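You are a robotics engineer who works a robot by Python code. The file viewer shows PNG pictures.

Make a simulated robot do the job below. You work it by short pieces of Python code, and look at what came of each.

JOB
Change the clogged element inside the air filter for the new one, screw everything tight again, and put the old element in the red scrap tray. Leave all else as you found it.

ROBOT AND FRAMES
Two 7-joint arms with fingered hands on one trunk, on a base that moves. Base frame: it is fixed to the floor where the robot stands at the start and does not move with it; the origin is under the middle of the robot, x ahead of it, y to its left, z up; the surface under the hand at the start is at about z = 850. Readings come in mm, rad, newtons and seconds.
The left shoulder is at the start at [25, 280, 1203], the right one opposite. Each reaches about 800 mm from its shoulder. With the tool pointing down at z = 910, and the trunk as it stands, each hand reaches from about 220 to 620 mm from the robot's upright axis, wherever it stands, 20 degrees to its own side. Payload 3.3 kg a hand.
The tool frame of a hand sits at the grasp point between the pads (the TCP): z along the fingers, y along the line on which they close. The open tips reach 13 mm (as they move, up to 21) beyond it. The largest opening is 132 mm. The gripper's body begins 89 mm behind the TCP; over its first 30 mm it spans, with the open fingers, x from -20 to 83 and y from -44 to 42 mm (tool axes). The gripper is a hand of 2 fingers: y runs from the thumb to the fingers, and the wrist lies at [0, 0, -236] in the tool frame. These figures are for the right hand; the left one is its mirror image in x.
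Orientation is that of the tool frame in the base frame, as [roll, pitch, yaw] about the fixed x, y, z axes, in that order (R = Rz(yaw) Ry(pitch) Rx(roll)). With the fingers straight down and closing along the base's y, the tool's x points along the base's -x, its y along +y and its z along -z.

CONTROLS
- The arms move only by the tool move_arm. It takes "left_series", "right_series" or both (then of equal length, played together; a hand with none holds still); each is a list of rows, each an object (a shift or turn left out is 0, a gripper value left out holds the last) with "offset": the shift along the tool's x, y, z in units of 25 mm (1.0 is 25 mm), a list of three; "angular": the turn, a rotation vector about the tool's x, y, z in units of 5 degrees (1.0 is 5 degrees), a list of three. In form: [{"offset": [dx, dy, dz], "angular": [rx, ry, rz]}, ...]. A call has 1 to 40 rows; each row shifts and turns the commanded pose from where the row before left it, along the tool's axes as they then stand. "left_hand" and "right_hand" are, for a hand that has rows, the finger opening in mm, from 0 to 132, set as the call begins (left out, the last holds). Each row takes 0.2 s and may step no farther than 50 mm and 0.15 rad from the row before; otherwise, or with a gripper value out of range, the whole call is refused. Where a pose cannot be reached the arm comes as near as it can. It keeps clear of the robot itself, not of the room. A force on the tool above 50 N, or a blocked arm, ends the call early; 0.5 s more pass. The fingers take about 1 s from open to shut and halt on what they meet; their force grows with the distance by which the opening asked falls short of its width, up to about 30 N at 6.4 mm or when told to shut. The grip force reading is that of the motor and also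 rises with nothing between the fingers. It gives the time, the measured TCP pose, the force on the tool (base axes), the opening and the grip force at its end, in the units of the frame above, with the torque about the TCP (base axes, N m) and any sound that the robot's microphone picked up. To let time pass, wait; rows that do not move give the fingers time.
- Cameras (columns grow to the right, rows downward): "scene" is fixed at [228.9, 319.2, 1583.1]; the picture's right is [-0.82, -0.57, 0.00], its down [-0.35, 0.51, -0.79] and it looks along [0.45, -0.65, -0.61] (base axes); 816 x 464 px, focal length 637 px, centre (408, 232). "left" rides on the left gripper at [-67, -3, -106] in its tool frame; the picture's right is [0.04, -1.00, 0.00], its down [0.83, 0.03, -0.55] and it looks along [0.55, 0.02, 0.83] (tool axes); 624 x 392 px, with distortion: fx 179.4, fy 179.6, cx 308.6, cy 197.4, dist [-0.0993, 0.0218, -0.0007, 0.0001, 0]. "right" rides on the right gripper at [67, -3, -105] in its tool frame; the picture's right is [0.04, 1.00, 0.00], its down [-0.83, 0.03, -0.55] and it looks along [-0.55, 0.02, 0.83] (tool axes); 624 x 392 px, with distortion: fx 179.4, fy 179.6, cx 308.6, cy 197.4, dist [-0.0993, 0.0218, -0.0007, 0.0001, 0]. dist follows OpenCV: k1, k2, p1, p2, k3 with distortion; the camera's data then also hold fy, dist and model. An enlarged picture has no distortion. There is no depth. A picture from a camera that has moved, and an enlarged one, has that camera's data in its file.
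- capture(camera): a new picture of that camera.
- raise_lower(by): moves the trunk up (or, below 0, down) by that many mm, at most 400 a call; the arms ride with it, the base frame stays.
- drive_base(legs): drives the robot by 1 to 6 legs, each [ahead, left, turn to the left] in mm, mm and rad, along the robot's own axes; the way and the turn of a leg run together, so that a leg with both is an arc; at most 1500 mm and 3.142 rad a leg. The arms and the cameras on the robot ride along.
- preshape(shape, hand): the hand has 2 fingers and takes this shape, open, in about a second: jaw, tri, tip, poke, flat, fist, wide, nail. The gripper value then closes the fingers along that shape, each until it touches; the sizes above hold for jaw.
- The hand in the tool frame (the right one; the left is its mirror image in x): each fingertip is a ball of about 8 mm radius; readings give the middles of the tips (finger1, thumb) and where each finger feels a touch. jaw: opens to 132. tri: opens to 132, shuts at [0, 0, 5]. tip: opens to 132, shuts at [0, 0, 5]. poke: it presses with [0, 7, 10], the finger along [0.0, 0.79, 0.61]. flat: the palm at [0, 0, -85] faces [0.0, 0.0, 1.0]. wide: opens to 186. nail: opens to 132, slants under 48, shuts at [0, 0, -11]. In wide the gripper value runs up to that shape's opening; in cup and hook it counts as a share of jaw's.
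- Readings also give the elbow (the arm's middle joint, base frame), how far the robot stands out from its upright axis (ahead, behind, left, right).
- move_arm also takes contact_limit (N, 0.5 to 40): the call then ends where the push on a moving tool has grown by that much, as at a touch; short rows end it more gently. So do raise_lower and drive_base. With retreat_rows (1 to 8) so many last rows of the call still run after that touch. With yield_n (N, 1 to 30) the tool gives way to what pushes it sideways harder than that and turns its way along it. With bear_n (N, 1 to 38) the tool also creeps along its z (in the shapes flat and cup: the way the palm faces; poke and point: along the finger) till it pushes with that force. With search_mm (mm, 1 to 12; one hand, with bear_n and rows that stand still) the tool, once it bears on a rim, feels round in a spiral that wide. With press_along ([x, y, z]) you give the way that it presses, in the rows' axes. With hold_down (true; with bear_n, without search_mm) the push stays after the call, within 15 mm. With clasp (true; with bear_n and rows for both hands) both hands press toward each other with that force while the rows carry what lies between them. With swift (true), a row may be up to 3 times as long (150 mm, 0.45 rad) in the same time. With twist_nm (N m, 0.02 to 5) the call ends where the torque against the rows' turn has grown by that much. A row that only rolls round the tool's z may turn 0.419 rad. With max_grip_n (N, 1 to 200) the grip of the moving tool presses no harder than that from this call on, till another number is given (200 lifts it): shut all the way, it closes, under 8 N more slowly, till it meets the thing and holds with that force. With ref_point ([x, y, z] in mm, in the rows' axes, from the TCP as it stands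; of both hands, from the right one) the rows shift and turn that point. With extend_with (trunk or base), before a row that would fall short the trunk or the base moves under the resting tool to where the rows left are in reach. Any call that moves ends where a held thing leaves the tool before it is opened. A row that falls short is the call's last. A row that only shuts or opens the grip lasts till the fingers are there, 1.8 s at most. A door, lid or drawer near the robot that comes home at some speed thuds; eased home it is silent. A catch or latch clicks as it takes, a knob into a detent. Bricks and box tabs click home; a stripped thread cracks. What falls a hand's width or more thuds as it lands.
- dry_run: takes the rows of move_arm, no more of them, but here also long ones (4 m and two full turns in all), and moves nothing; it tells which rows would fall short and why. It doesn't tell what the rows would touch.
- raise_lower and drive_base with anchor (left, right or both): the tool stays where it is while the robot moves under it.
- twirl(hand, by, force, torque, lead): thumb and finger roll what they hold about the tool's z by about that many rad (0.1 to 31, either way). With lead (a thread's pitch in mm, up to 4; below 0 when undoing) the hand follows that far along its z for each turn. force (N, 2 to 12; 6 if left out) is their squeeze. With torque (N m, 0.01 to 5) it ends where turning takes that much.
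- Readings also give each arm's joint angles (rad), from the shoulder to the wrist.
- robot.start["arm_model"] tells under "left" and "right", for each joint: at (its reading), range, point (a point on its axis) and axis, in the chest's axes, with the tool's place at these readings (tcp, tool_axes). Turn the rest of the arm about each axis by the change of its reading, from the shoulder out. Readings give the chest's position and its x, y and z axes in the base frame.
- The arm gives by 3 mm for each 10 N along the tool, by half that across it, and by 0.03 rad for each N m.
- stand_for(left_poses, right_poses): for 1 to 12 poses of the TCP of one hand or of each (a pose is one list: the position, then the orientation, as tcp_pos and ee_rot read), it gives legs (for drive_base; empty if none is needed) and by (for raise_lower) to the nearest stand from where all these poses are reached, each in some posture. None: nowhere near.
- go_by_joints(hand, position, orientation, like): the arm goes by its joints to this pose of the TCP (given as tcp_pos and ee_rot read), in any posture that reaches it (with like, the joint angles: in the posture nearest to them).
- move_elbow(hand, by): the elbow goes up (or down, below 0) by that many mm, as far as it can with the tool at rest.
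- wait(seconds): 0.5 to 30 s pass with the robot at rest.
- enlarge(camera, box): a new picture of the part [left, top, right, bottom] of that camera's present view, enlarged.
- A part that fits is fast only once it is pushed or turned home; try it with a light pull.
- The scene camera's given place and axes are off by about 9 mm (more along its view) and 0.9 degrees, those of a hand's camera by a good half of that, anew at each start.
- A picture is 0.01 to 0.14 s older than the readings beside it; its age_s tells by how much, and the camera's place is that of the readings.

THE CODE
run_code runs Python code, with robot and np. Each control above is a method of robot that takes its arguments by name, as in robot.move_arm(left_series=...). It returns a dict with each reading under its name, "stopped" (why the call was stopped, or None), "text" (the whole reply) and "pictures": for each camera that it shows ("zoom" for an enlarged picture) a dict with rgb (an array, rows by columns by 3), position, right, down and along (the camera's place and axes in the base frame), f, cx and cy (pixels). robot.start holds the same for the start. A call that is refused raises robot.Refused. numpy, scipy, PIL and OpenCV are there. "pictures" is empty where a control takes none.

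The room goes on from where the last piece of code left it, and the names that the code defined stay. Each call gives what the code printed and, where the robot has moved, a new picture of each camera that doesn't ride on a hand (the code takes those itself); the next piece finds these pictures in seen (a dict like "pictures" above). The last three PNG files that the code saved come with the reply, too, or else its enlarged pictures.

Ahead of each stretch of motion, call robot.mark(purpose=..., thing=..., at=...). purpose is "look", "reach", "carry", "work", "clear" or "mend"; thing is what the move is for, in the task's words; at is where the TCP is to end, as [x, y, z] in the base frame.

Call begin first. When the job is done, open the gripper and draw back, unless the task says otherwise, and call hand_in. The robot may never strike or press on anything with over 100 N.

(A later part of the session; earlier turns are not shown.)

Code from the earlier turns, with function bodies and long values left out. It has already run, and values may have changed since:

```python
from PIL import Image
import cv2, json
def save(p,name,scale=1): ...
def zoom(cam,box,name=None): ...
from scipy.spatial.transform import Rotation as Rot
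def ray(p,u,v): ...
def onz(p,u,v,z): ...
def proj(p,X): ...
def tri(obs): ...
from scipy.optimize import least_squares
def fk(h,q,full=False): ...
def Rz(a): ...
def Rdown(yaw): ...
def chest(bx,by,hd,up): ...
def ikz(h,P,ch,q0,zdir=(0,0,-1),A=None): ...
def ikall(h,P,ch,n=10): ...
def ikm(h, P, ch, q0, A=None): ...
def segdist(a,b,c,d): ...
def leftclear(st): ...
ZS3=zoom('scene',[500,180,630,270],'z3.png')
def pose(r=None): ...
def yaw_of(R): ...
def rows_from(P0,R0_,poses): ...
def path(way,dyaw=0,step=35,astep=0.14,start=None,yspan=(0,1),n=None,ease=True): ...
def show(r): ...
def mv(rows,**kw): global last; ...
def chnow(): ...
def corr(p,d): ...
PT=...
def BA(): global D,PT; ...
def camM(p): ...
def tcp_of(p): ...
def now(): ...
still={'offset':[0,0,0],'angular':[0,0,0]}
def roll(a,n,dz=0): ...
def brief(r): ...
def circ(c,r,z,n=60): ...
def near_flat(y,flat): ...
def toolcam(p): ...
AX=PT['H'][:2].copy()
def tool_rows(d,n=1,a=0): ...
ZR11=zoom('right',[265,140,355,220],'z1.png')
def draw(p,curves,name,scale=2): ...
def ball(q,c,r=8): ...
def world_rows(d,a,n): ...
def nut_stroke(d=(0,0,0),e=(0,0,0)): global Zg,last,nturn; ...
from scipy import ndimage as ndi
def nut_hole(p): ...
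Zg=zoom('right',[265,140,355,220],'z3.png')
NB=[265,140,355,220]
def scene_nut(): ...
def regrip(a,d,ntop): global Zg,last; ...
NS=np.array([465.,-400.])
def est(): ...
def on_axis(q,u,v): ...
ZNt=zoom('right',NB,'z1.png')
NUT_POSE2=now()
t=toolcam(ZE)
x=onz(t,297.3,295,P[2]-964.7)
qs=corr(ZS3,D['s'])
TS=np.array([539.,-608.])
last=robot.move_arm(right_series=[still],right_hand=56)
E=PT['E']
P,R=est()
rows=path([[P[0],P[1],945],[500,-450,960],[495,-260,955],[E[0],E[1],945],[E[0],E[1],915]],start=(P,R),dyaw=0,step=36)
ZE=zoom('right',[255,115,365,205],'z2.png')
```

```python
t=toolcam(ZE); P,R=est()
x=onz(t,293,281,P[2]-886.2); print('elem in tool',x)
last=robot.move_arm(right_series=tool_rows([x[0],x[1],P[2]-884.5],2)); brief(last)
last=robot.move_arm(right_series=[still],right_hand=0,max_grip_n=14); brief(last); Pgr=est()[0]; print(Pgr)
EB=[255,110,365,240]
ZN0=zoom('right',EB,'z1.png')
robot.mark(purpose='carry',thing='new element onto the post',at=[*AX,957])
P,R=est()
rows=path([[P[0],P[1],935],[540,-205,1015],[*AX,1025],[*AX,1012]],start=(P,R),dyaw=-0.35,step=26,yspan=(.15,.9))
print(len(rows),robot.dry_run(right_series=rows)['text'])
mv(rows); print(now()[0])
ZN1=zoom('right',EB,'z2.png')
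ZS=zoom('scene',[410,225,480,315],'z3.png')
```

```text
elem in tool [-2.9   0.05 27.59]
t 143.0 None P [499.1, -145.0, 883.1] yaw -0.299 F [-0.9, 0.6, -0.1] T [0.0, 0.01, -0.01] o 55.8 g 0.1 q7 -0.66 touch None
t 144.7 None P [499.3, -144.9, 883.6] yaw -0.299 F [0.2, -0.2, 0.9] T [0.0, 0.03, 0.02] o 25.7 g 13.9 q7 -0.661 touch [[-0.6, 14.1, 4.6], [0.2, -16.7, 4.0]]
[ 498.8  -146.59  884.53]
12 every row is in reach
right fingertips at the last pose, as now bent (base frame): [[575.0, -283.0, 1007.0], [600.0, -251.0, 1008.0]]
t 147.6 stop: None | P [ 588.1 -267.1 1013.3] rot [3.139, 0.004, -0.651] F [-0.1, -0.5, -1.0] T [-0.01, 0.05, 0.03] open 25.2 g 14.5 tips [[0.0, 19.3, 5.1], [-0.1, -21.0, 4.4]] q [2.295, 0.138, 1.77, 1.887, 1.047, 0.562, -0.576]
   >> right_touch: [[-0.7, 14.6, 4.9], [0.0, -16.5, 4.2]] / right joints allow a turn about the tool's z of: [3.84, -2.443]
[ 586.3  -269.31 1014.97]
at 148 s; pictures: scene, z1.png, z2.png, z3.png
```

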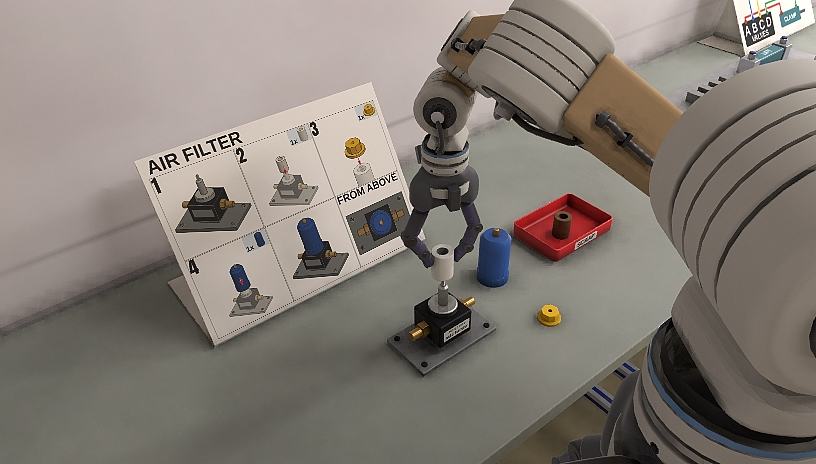

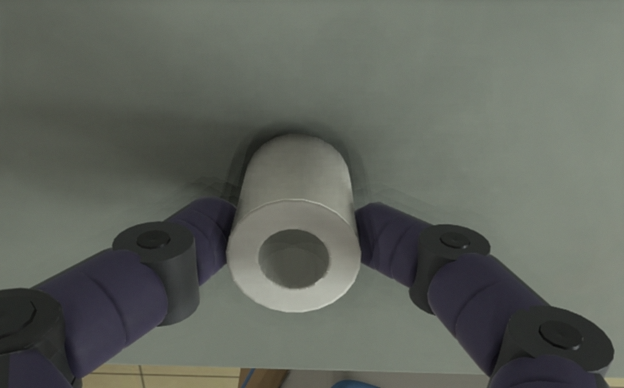

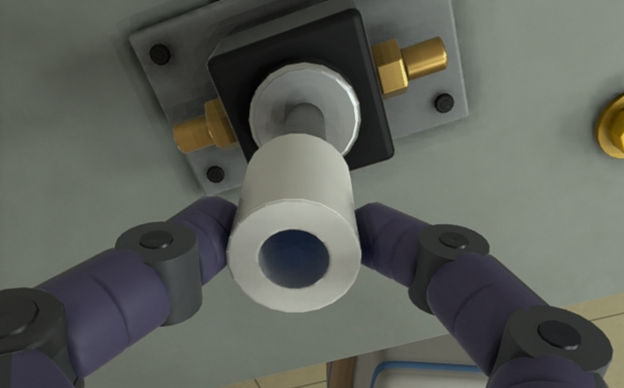

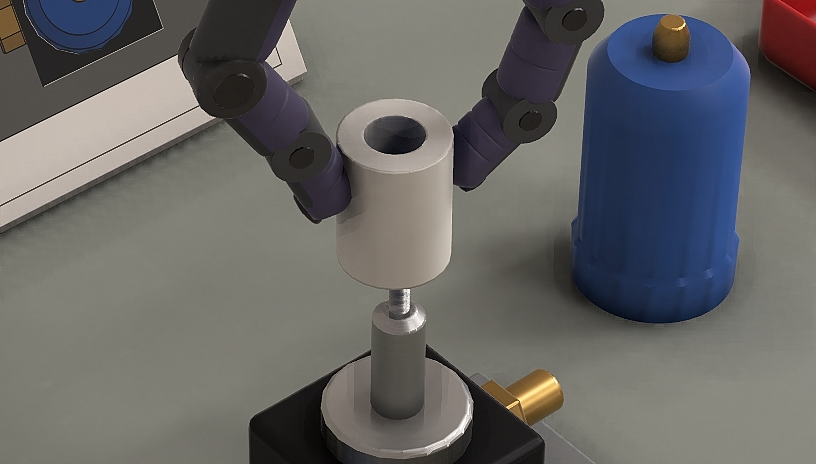

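```python
def locate(p,obs,fixR=False):
    """pose of the tool from known points in a hand-camera picture"""
    t=toolcam(p); P0,R0_=tcp_of(p)
    def f(x):
        R=R0_@Rot.from_rotvec(x[3:]).as_matrix(); P=P0+x[:3]; e=[]
        for X,u,v in obs:
            X=PT[X] if isinstance(X,str) else np.array(X,float)
            e+=list((proj(t,R.T@(X-P))[0]-[u,v])/0.8)
        return np.r_[e,x[:3]/1.0,x[3:]/0.002]
    s=least_squares(f,np.zeros(6),x_scale=[1,1,1,.01,.01,.01]); print('   locate res',s.fun[:-6].round(1),'shift',s.x[:3],s.x[3:].round(4).tolist())
    return P0+s.x[:3],R0_@Rot.from_rotvec(s.x[3:]).as_matrix()
P,R=locate(ZN1,[('FL',160,54.5),('NL',215.5,174),('NR',444,103)][:0]+[('FL',215.5,174),('FR',160,54.5),('NR',444,103)][:0]+[])if False else (None,None)
qq=corr(ZN1,D['r']); print({k:proj(qq,PT[k]).round(1) for k in ('NL','NR','FL','FR')})
t=toolcam(ZN1); top=onz(t,294,258.5,-1.7); print('top in tool',top)
print('bottom front edge',onz(t,297,133.5,38.3),' on table',onz(toolcam(ZN0),297,134.5,38.3))
qs=corr(ZS,D['s']); print(on_axis(qs,395,134.5),proj(qs,[[*AX,1016],[*AX,976],[*AX,964.7]]))
```

```text
{'NL': array([[211.8, 172. ]]), 'NR': array([[441.2, 100.5]]), 'FL': array([[156.2,  51.7]]), 'FR': array([[414.2, -41.5]])}
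top in tool [-0.17 -0.72 -1.7 ]
bottom front edge [15.96 -1.2  38.3 ]  on table [15.67 -1.19 38.3 ]
[ 589.05 -268.24 1016.2 ] [[403.58 135.45]
 [400.66 246.  ]
 [399.86 276.17]]
at 148 s; pictures: none, as the robot has not moved
```

```python
P,R=locate(ZN1,[('FL',160,54.5),('NL',215.5,174),('NR',444,103),(np.r_[AX,918.5],305,116)])
bot=P+R@np.array([0.0,-1.0,38.3]); print(P,'element bottom',bot,'err',bot[:2]-AX)
d=np.r_[AX-bot[:2],0]; print(d)
```

```text
locate res [ 0.2 -2.1 -0.5 -1.5  0.1 -2.1 -0.4  4.5] shift [0.9  1.28 0.63] [0.0006, 0.0038, 0.0009]
[ 587.2  -268.03 1015.6 ] element bottom [ 587.93 -267.35  977.3 ] err [0.87 2.11]
[-0.87 -2.11  0.  ]
at 148 s; pictures: none, as the robot has not moved
```

```python
mv(world_rows([-0.9,-2.0,-9],0,1)+tool_rows([0,0,11],1)); print(now()[0])
ZS=zoom('scene',[410,235,480,325],'z1.png')
ZN2=zoom('right',EB,'z2.png')
qs=corr(ZS,D['s']); print(proj(qs,[[*AX,996],[*AX,956]]))
```

```text
t 148.5 stop: None | P [ 586.8 -269.8  992.6] rot [3.139, 0.004, -0.651] F [0.3, -0.8, 0.7] T [-0.01, -0.04, 0.01] open 25.2 g 13.7 tips [[0.0, 19.3, 5.1], [-0.1, -21.0, 4.4]] q [2.248, 0.157, 1.792, 1.904, 1.035, 0.501, -0.597]
   >> right_touch: [[-0.5, 14.2, 4.4], [-0.2, -15.8, 3.9]] / right joints allow a turn about the tool's z of: [3.84, -2.443]
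[ 584.97 -270.88  993.69]
[[402.1  139.88]
 [399.25 247.49]]
at 148 s; pictures: scene, z1.png, z2.png
```

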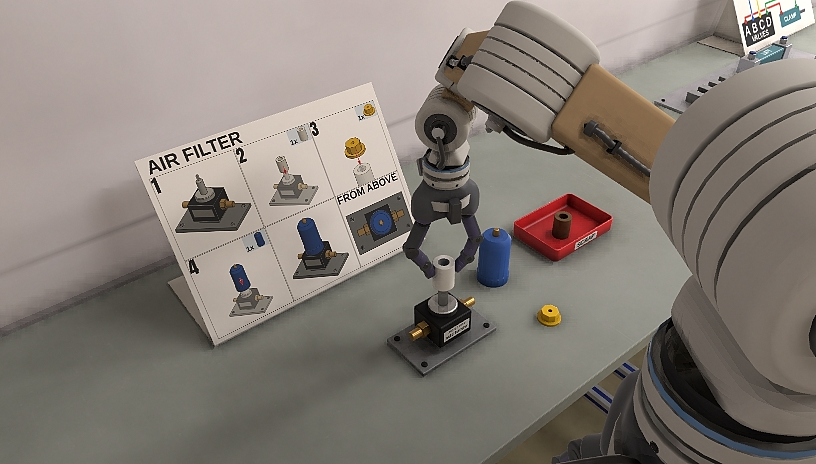

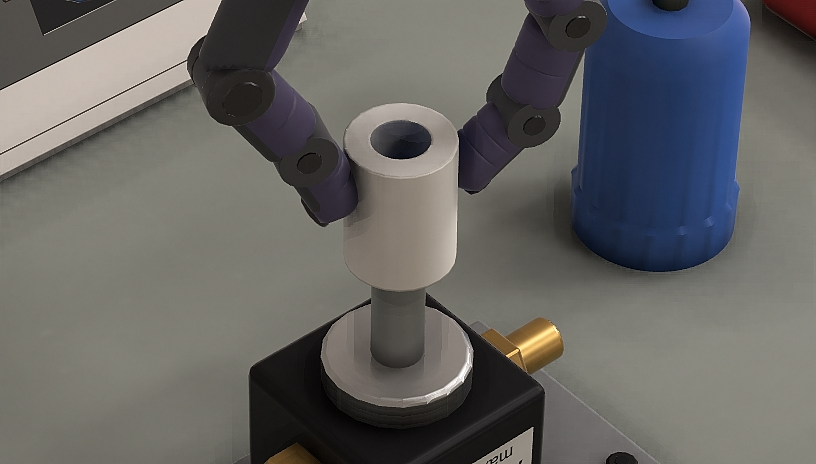

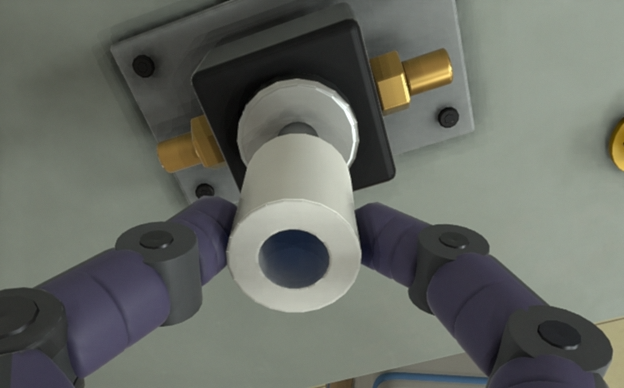

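```python
mv(tool_rows([0,0,42],10),contact_limit=4); print(now()[0])
ZS=zoom('scene',[410,245,480,335],'z1.png')
ZN2=zoom('right',EB,'z2.png')
qs=corr(ZS,D['s']); print(proj(qs,[[*AX,958.5],[*AX,964.7]]))
```

```text
t 151.1 stop: stopped in row 10 (right hand): the force on the tool changed by as much as was asked; the commanded pose now lies on the row's line, as far along as the tool got | P [ 586.2 -270.6  954.9] rot [3.141, 0.002, -0.651] F [1.4, 1.6, 0.9] T [0.04, -0.05, 0.0] open 25.2 g 14.3 tips [[0.0, 19.3, 5.1], [-0.1, -22.6, 4.0]] q [2.162, 0.19, 1.848, 1.92, 1.014, 0.391, -0.613]
   >> right_touch: [[-0.6, 12.9, 5.2], [0.2, -16.1, 4.6]] / right joints allow a turn about the tool's z of: [3.84, -2.443] / stopped in row 10 (right hand): the force on the tool changed by as much as was asked; the commanded pose now lies on the row's line, as far along as the tool got
[ 584.45 -270.59  956.55]
[[399.43 189.43]
 [399.86 173.07]]
at 151 s; pictures: scene, z1.png, z2.png
```

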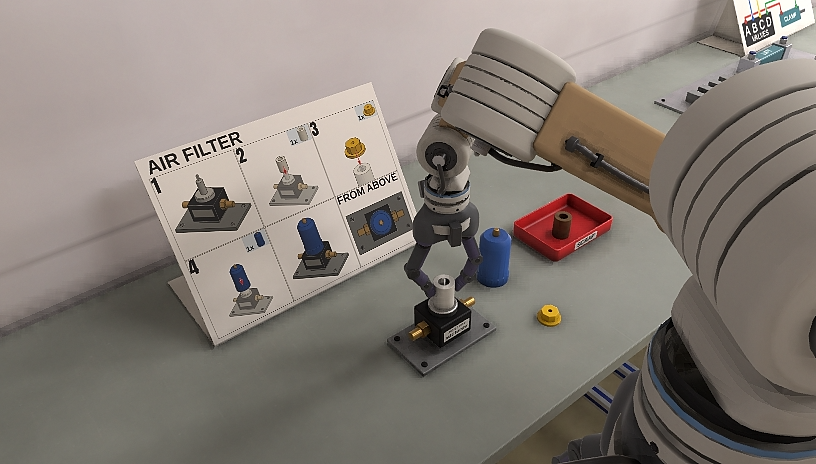

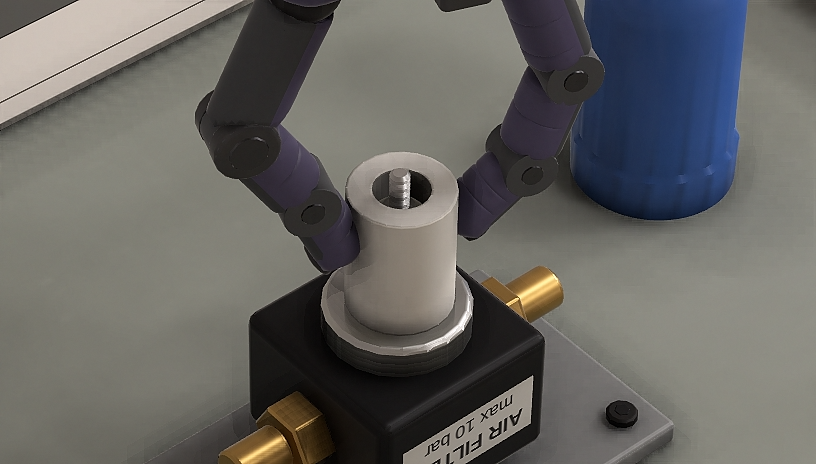

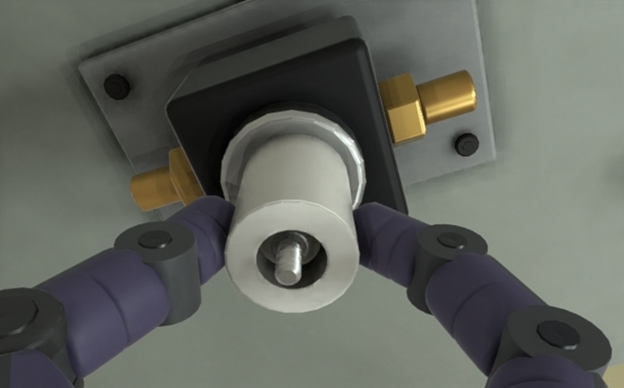

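```python
robot.mark(purpose='clear',thing='new element',at=[*AX,1000])
last=robot.move_arm(right_series=[still],right_hand=52); brief(last)
robot.mark(purpose='reach',thing='nut',at=[*NS,869])
P,R=est()
Nn=NUT_POSE2[0]
rows=path([[P[0],P[1],1005],[540,-325,1000],[Nn[0],Nn[1],930],[Nn[0],Nn[1],888]],start=(P,R),dyaw=0.70-yaw_of(R),step=26,yspan=(0.15,.9))
print(len(rows),robot.dry_run(right_series=rows)['text'])
mv(rows); P,R=est(); print(P)
Z=zoom('right',[265,125,355,205],'z1.png'); h=nut_hole(Z); print(h,onz(toolcam(Z),h[0],h[1],P[2]-861.7))
ZS=zoom('scene',[410,245,480,335],'z2.png')
```

```text
t 152.2 None P [585.5, -270.1, 954.6] yaw -0.651 F [-1.0, -0.3, 0.1] T [0.0, 0.0, 0.02] o 51.9 g 0.1 q7 -0.611 touch None
14 every row is in reach
right fingertips at the last pose, as now bent (base frame): [[487.0, -425.0, 883.0], [443.0, -373.0, 883.0]]
t 155.4 stop: None | P [ 464.9 -399.4  887.9] rot [3.142, 0.002, 0.701] F [-0.9, 0.8, -0.1] T [-0.01, 0.02, -0.02] open 51.9 g 0.1 tips [[0.3, 34.1, 5.2], [0.3, -35.4, 4.6]] q [2.018, 0.576, 1.703, 2.299, 1.066, 0.026, -2.681]
   >> right joints allow a turn about the tool's z of: [5.585, -0.349]
[ 464.82 -400.87  887.76]
(np.float64(281.88071065989845), np.float64(244.6818950930626), np.int64(41), np.int64(38)) [ 2.1  -1.59 26.06]
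at 155 s; pictures: scene, z1.png, z2.png
```

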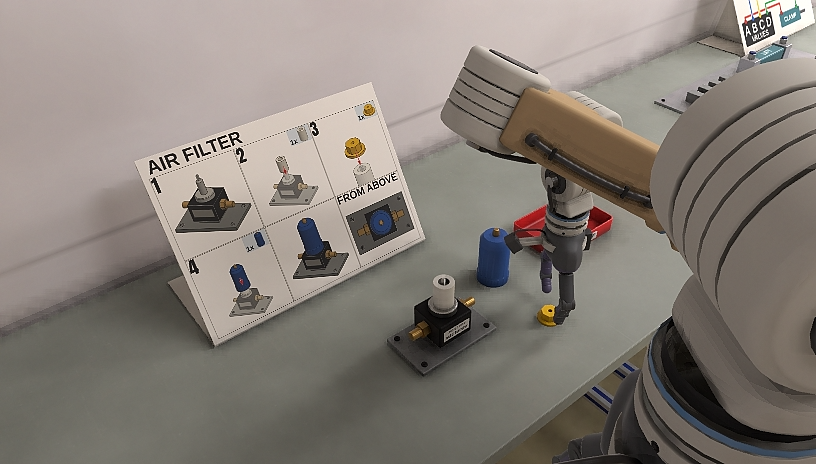

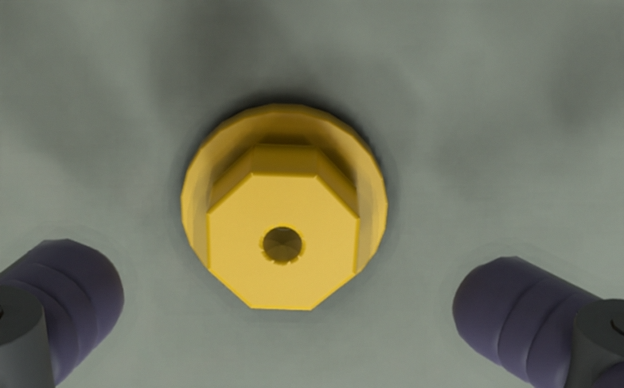

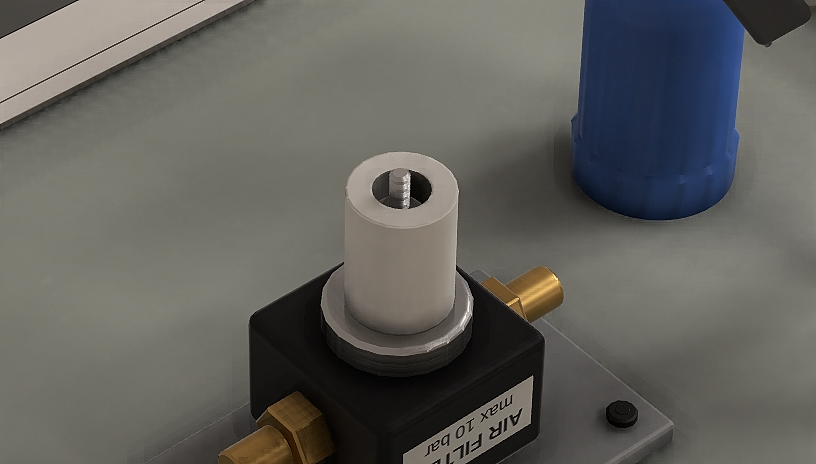

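```python
last=robot.move_arm(right_series=tool_rows([1.8,-1.5,18.8],3),right_hand=42); brief(last)
P,R=est(); print(P)
Z=zoom('right',NB,'z1.png'); h=nut_hole(Z); print(h,onz(toolcam(Z),h[0],h[1],P[2]-861.7))
def flange_w(p):
    im=np.asarray(p['rgb']).astype(float); r,g,b=im[...,0],im[...,1],im[...,2]
    yel=(r>2.2*b)&(g>.62*r)&(r>60); lab,n=ndi.label(yel); big=ndi.binary_fill_holes(lab==(np.argmax(np.bincount(lab.ravel())[1:])+1))
    ys,xs=np.nonzero(big); return xs.min(),xs.max(),ys.min(),ys.max()
for zz in (Z,ZR11,ZNt,Zg): print(flange_w(zz))
```

```text
t 156.4 None P [465.5, -397.2, 869.8] yaw 0.7 F [-0.7, 0.1, 0.1] T [0.01, 0.02, 0.03] o 41.4 g 0.0 q7 -2.658 touch None
[ 464.99 -398.44  870.17]
(np.float64(295.33095067905646), np.float64(233.21729807005005), np.int64(45), np.int64(40)) [0.47 0.97 8.47]
(np.int64(183), np.int64(410), np.int64(77), np.int64(301))
(np.int64(180), np.int64(415), np.int64(94), np.int64(329))
(np.int64(179), np.int64(409), np.int64(78), np.int64(306))
(np.int64(178), np.int64(410), np.int64(88), np.int64(320))
at 156 s; pictures: scene, z1.png
```

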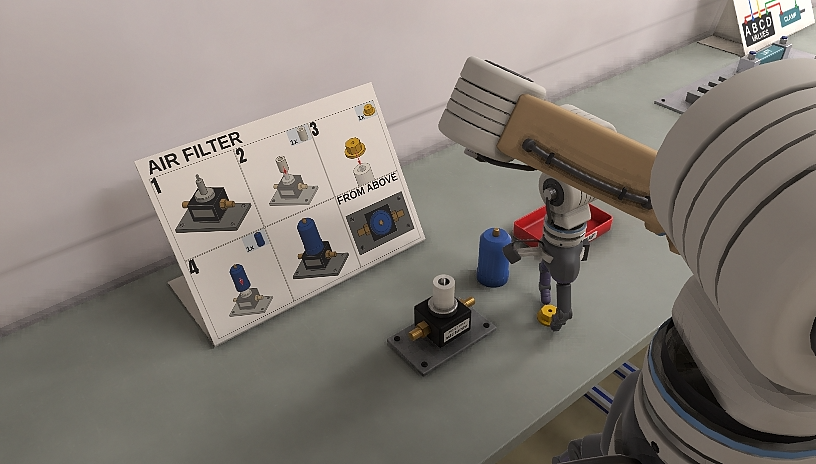

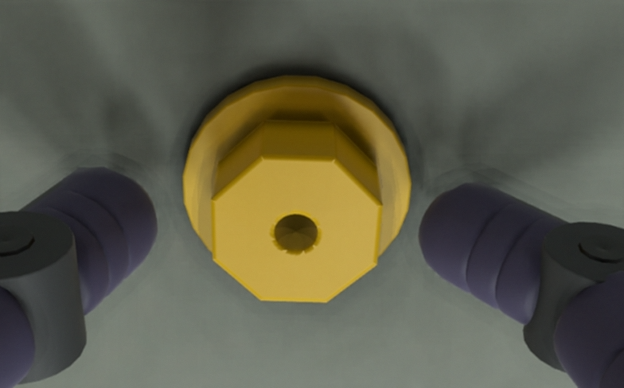

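```python
robot.move_arm(right_series=tool_rows([0.6,0.9,0.5],1))
last=robot.move_arm(right_series=[still],right_hand=0,max_grip_n=18); brief(last); Pgr=est()[0]; print(Pgr)
ZK0=zoom('right',NB,'z1.png'); print(nut_hole(ZK0),flange_w(ZK0))
robot.mark(purpose='carry',thing='nut onto the stud',at=[*AX,988])
P,R=est()
rows=path([[P[0],P[1],925],[540,-325,1008],[*AX,1012],[*AX,998]],start=(P,R),dyaw=0.9,step=24,yspan=(0.3,1))
print(len(rows),robot.dry_run(right_series=rows)['text'])
mv(rows); print(est()[0])
ZK1=zoom('right',[245,95,375,225],'z2.png'); ZK1b=zoom('right',NB); print(nut_hole(ZK1b),flange_w(ZK1b))
ZS=zoom('scene',[415,245,475,315],'z3.png')
```

```text
t 158.2 None P [467.2, -396.7, 868.1] yaw 0.7 F [-1.0, 0.2, 0.5] T [-0.03, 0.03, -0.02] o 22.5 g 18.0 q7 -2.651 touch [[0.3, 13.0, 5.0], [0.2, -12.1, 4.8]]
[ 466.2  -398.09  868.74]
(np.float64(292.69871794871796), np.float64(245.2742165242165), np.int64(45), np.int64(40)) (np.int64(184), np.int64(403), np.int64(86), np.int64(312))
14 every row is in reach
right fingertips at the last pose, as now bent (base frame): [[605.0, -268.0, 993.0], [569.0, -269.0, 994.0]]
t 161.5 stop: None | P [ 587.1 -266.4  999.5] rot [-3.141, 0.001, 1.602] F [-0.3, 0.5, -0.2] T [0.0, 0.01, -0.04] open 22.4 g 18.0 tips [[0.4, 18.4, 5.2], [0.1, -17.9, 3.2]] q [2.138, 0.133, 1.66, 1.878, 1.237, 0.457, -2.787]
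   >> right_touch: [[-0.3, 12.4, 4.7], [0.3, -11.7, 4.4]] / right joints allow a turn about the tool's z of: [6.109, -0.175]
[ 587.18 -268.52  999.26]
(np.float64(292.08944281524924), np.float64(244.47507331378299), np.int64(46), np.int64(38)) (np.int64(188), np.int64(402), np.int64(87), np.int64(312))
at 161 s; pictures: scene, z1.png, z2.png, z3.png
```

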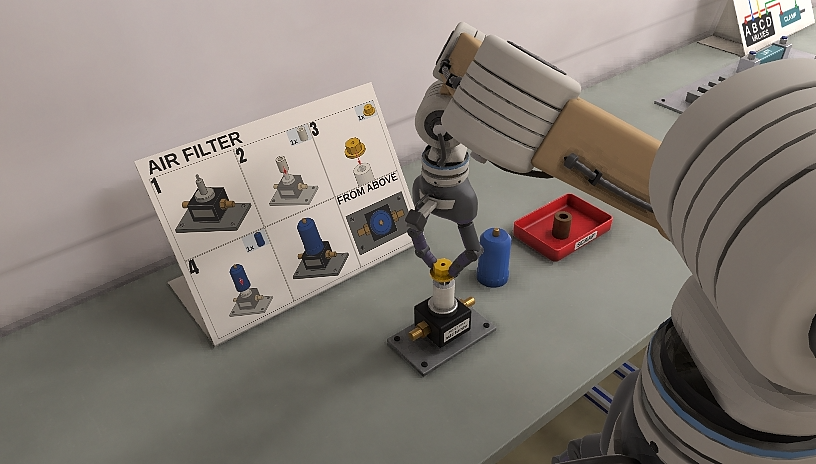

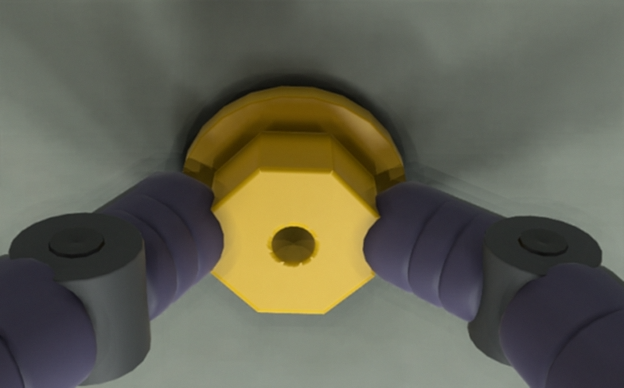

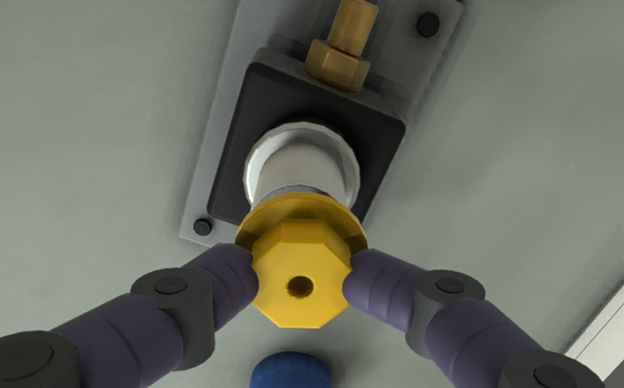

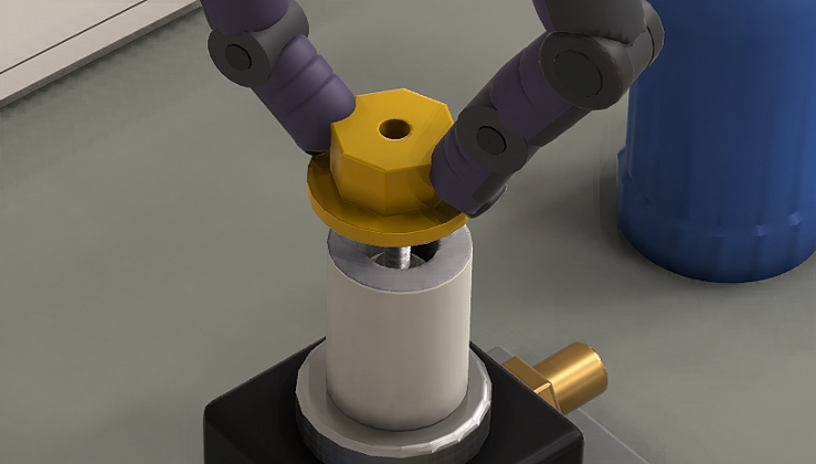

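```python
save(ZK1b,'z1.png',2); save(ZNt,'z2.png',2)
ZK1c=zoom('right',[255,95,365,185],'z3.png'); save(ZK1c,'z3.png',2)
qq=corr(ZK1c,D['r']); print({k:proj(qq,PT[k]).round(1) for k in ('NL','NR','FL','FR')})
```

```text
{'NL': array([[269.4, -67.5]]), 'NR': array([[154.7, 322.4]]), 'FL': array([[479.4,  29. ]]), 'FR': array([[321.6, 377.9]])}
at 161 s; pictures: z1.png, z2.png, z3.png
```

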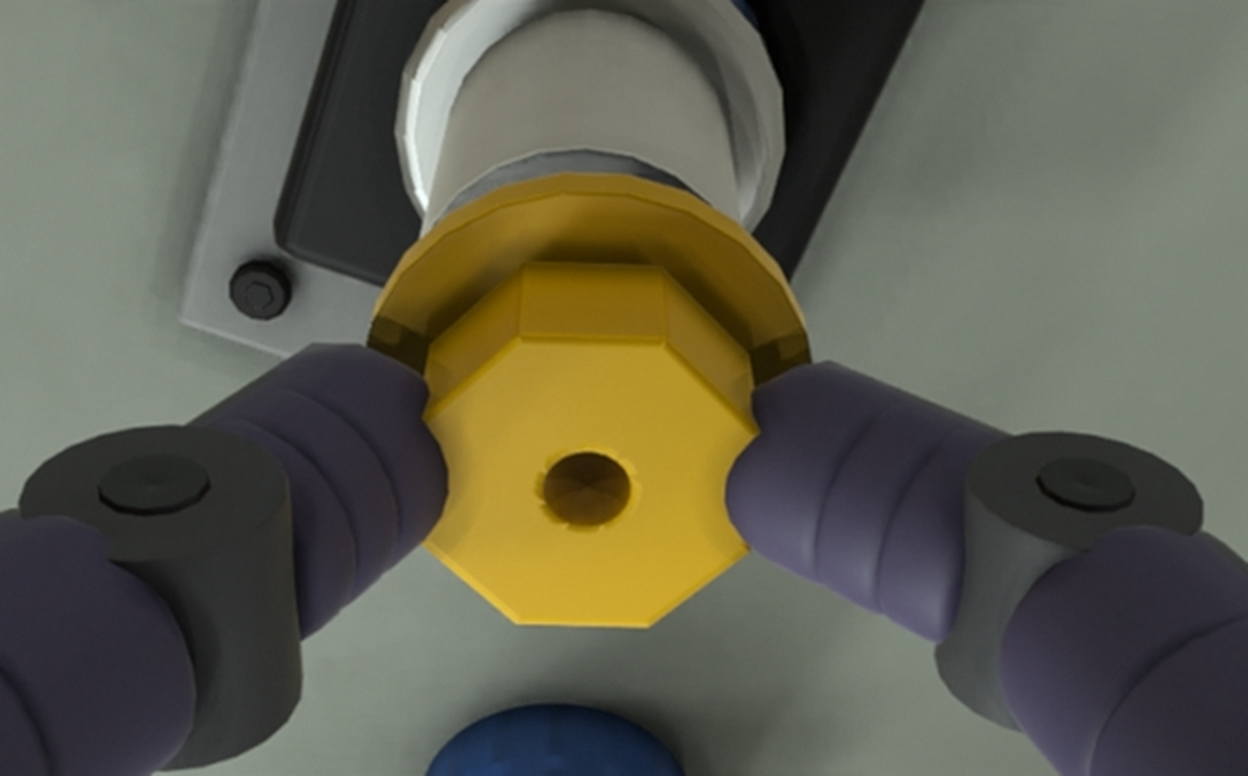

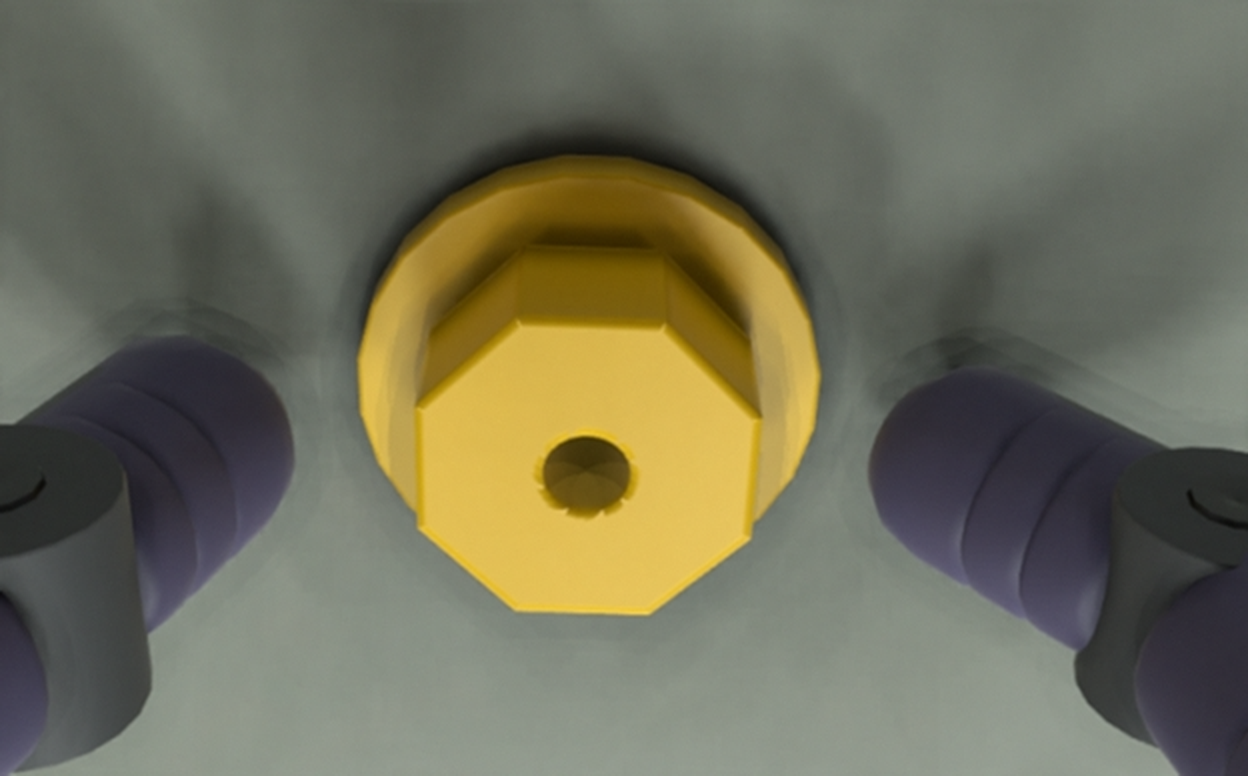

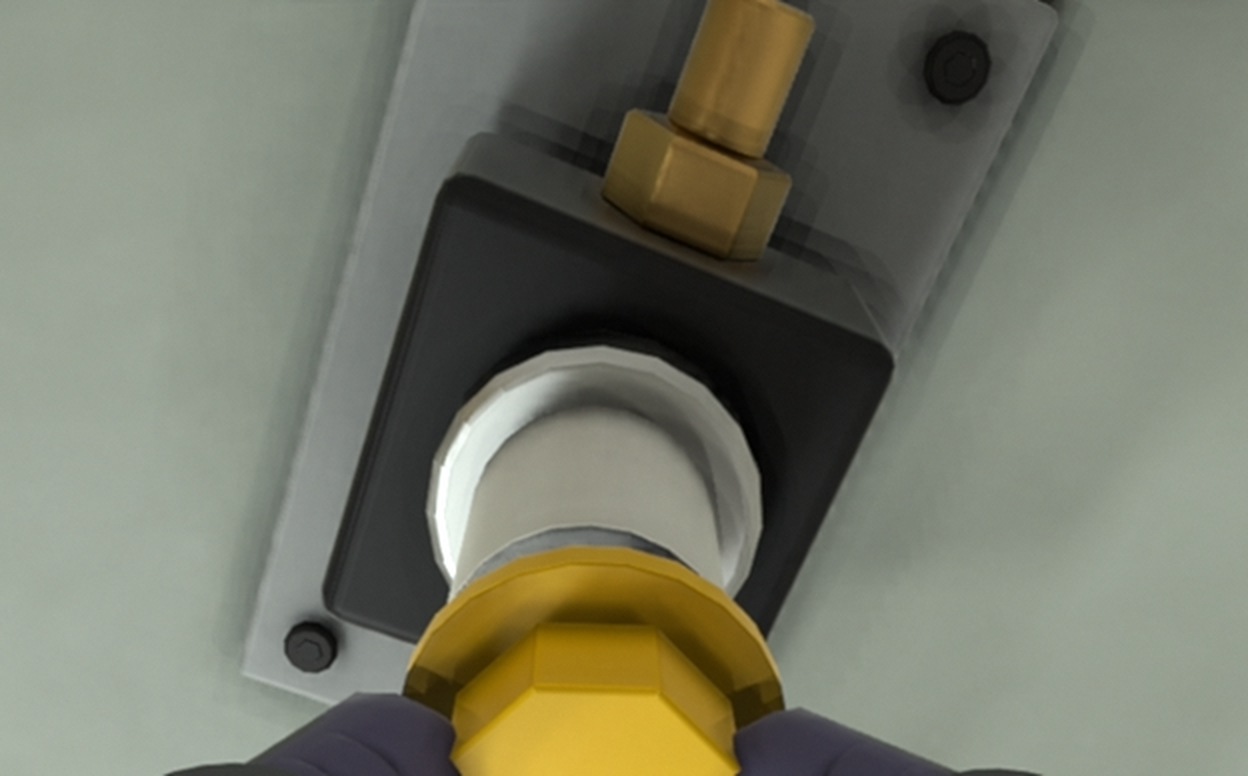

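```python
def worldcam(p,P,R):
    t=toolcam(p); w=dict(t); w['position']=P+R@t['position']
    for k in ('right','down','along'): w[k]=R@t[k]
    return w
P,R=locate(ZK1c,[('FL',478.7,33.7),('NR',155,323.7)])
X,res=tri([(worldcam(ZK1b,P,R),292.7,244),(corr(ZS,D['s']),394.5,129)]); print(P,X,res,'in tool',R.T@(X-P),'err',X[:2]-AX)
w=worldcam(ZK1c,P,R); qs=corr(ZS,D['s'])
draw(ZK1c,[(proj(w,circ(AX,22,916.5)),(255,0,0)),(proj(w,circ(AX,16,958.7)),(0,255,0))],'z1.png')
draw(ZS,[(proj(qs,circ(AX,22,916.5)),(255,0,0)),(proj(qs,circ(AX,16,958.7)),(0,255,0)),(proj(qs,circ(X[:2],19,X[2]-16.7)),(0,0,255))],'z2.png')
```

```text
locate res [-0.  -0.7  0.1  0.7] shift [-0.03  1.02  0.6 ] [0.0003, 0.0003, -0.0012]
[ 586.93 -268.62  999.11] [ 587.75 -268.89  991.94] [0.4, 0.4] in tool [-0.3   0.81  7.17] err [0.69 0.57]
at 161 s; pictures: z1.png, z2.png
```

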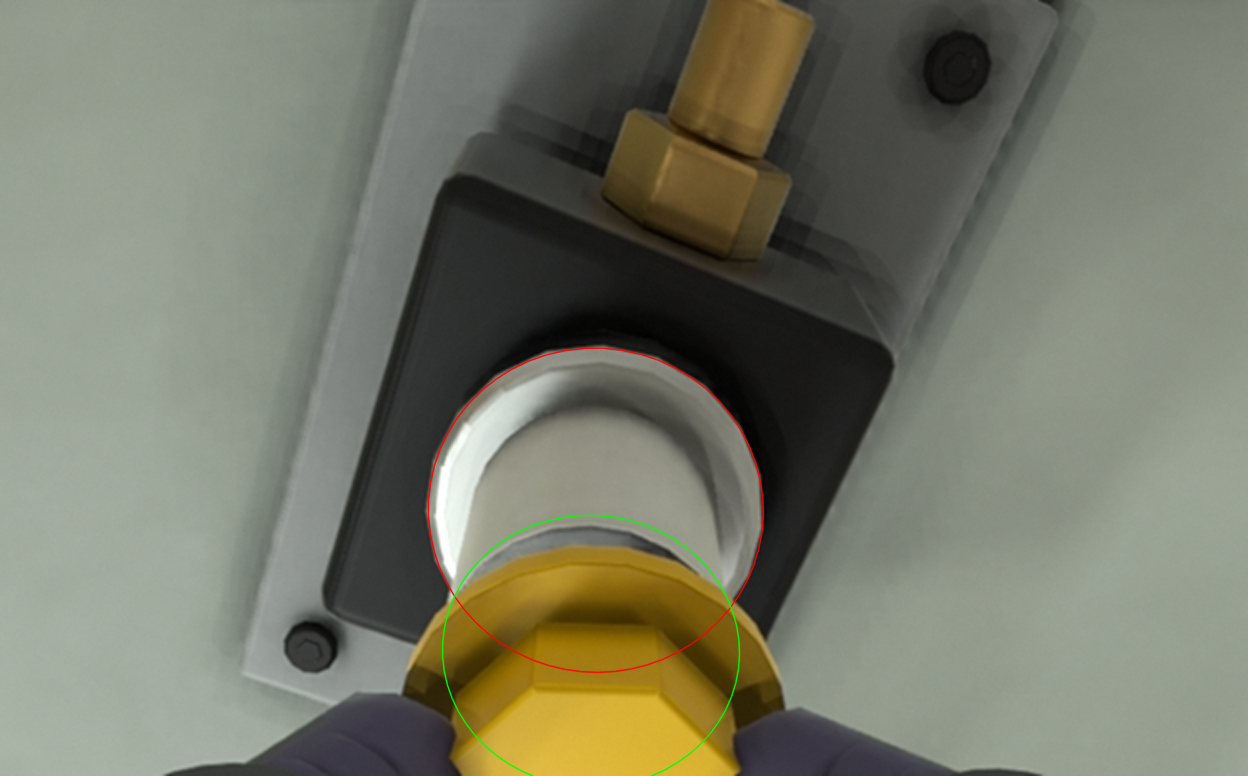

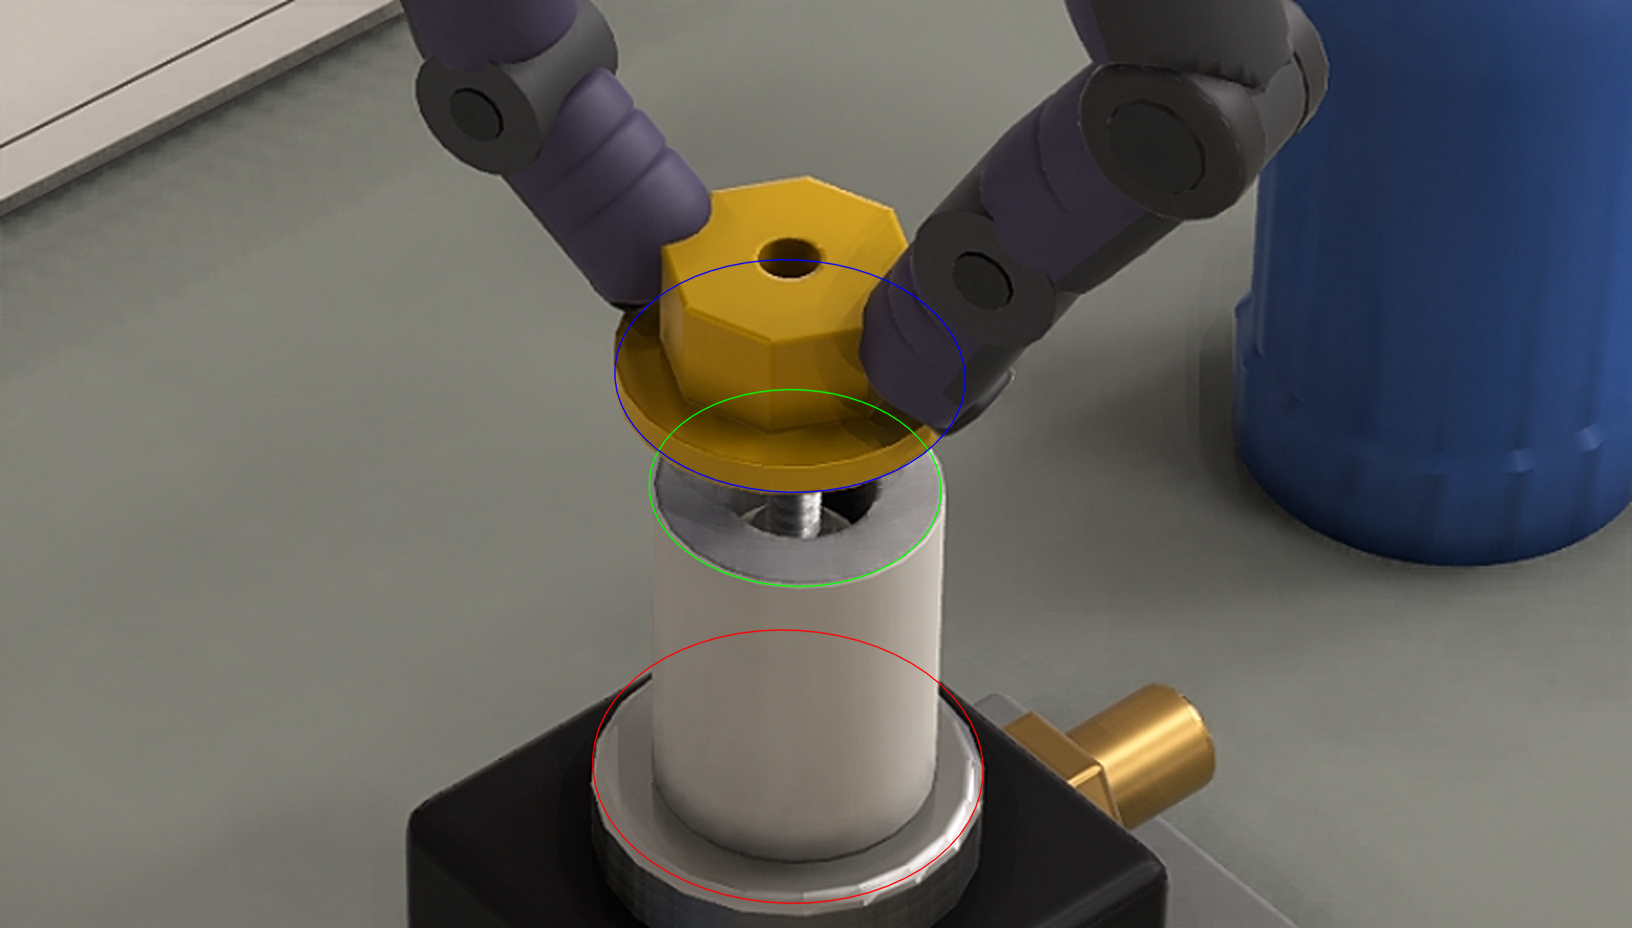

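```python
mv(world_rows([-0.7,-0.6,-8.0],0,2))
def nut_fix(names=('z1.png','z2.png')):
    Zh=zoom('right',NB); Zc=zoom('right',[255,95,365,185],names[0]); Zs=zoom('scene',[415,245,475,315],names[1])
    return Zh,Zc,Zs
Zh,Zc,Zs=nut_fix()
def dark_blob(p,u,v,r=22):
    im=np.asarray(p['rgb']).astype(float).mean(2); u=int(u);v=int(v)
    v0=max(v-r,0);u0=max(u-r,0); s=im[v0:v+r,u0:u+r]; m=s<(s.min()+np.median(s))/2+2
    lab,n=ndi.label(m); m=ndi.binary_fill_holes(lab==(np.argmax(np.bincount(lab.ravel())[1:])+1)); ys,xs=np.nonzero(m); return xs.mean()+u0,ys.mean()+v0
print('check blob',dark_blob(ZK1c,478,33,30),dark_blob(ZK1c,155,323,20))
qq=corr(Zc,D['r']); ob=[]
for k,r_ in (('FL',32),('NR',22)):
    u,v=proj(qq,PT[k])[0]; ob.append((k,)+dark_blob(Zc,u,v,r_))
print(ob); P,R=locate(Zc,ob); hs=nut_hole(Zs); hh=nut_hole(Zh); print(hs,hh)
X,res=tri([(worldcam(Zh,P,R),hh[0]+.6,hh[1]),(corr(Zs,D['s']),hs[0],hs[1])]); print(X,res,X[:2]-AX, on_axis(corr(Zs,D['s']),hs[0],hs[1]))
```

```text
t 162.3 stop: None | P [ 585.2 -268.6  991. ] rot [3.141, 0.001, 1.6] F [-0.5, 0.2, 0.9] T [0.01, 0.01, -0.02] open 22.4 g 18.1 tips [[0.4, 18.4, 5.2], [0.1, -17.9, 3.2]] q [2.121, 0.138, 1.669, 1.89, 1.23, 0.433, -2.801]
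   >> right_touch: [[-0.3, 13.4, 4.6], [0.9, -11.6, 3.8]] / right joints allow a turn about the tool's z of: [6.109, -0.175]
check blob (np.float64(477.4093625498008), np.float64(33.32868525896414)) (np.float64(158.79310344827587), np.float64(317.81226053639847))
[('FL', np.float64(486.61361545538176), np.float64(29.186752529898804)), ('NR', np.float64(156.203125), np.float64(326.228125))]
   locate res [ 0.5 -0.6 -0.8  0.8] shift [-0.99  0.84  1.85] [0.0008, 0.0002, -0.0002]
(np.float64(404.37795275590554), np.float64(152.001968503937), np.int64(33), np.int64(21)) (np.float64(292.0423976608187), np.float64(244.4890350877193), np.int64(46), np.int64(38))
[ 586.7  -271.88  983.92] [0.6, 0.6] [-0.36 -2.42] [ 586.14 -270.01  985.08]
at 162 s; pictures: scene, z1.png, z2.png
```

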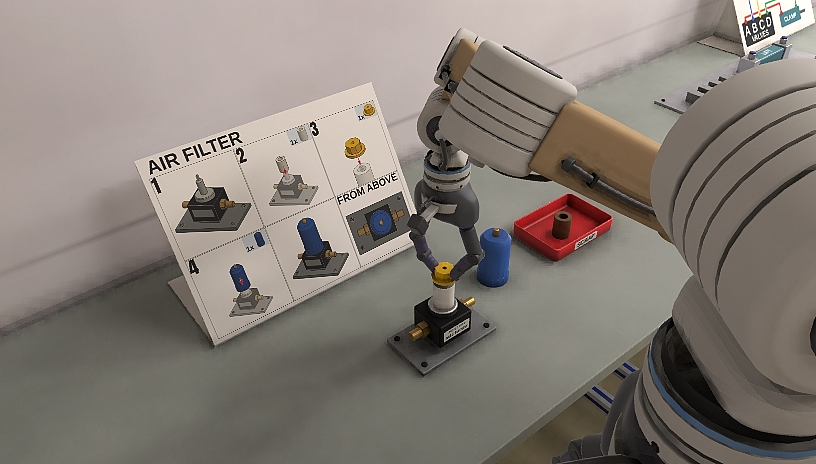

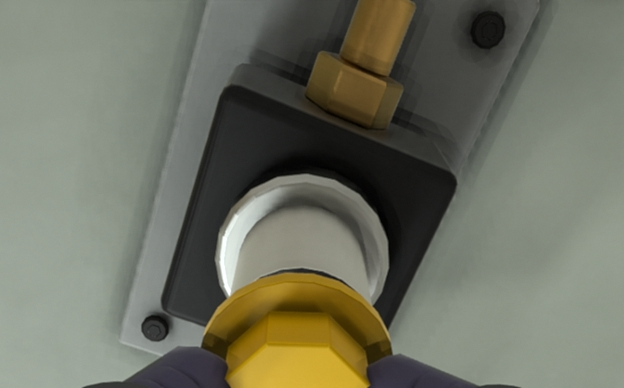

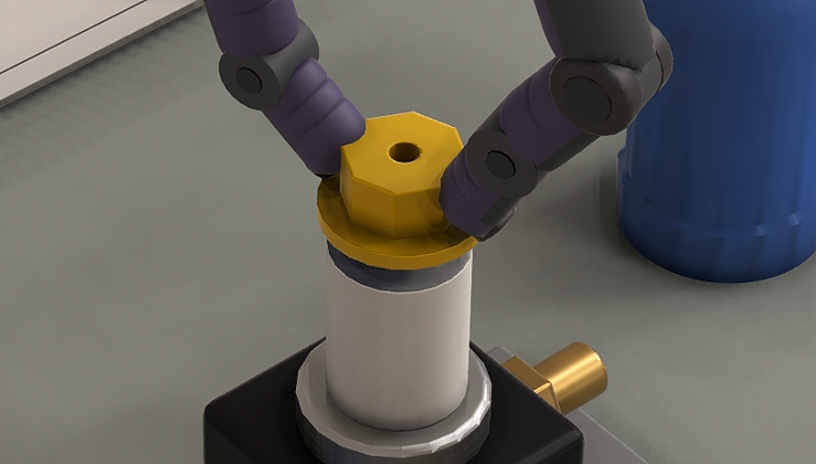

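```python
def crop(p,u,v,r=20,s=10):
    im=np.asarray(p['rgb']).astype(np.uint8); u=int(round(u));v=int(round(v))
    c=cv2.copyMakeBorder(im,r,r,r,r,cv2.BORDER_REPLICATE)[v:v+2*r+1,u:u+2*r+1]
    c=np.clip(c.astype(float)*2.2,0,255).astype(np.uint8)
    c=cv2.resize(c,None,fx=s,fy=s,interpolation=cv2.INTER_CUBIC); m=int((r+.5)*s)
    cv2.line(c,(m-8,m),(m+8,m),(255,0,0));cv2.line(c,(m,m-8),(m,m+8),(255,0,0)); return c
Image.fromarray(np.hstack([crop(Zc,488,30),crop(Zc,154,328),crop(Zs,404,152)])).save('z3.png')
P,R=locate(Zc,[('FL',488.2,30),('NR',154.3,328)])
X,res=tri([(worldcam(Zh,P,R),292.7,244),(corr(Zs,D['s']),404.4,152)]); print(P,X,res,X[:2]-AX,R.T@(X-P))
w=worldcam(Zc,P,R); qs=corr(Zs,D['s'])
draw(Zc,[(proj(w,circ(AX,22,916.5)),(255,0,0)),(proj(w,circ(AX,16,958.7)),(0,255,0))],'z1.png')
```

```text
locate res [-0.3 -0.7  0.2  0.6] shift [-0.92  0.85  0.33] [0.0008, 0.0002, -0.0015]
[ 585.78 -270.16  992.19] [ 586.54 -271.01  984.33] [0.2, 0.2] [-0.52 -1.56] [-0.89  0.74  7.86]
at 162 s; pictures: z3.png, z1.png
```

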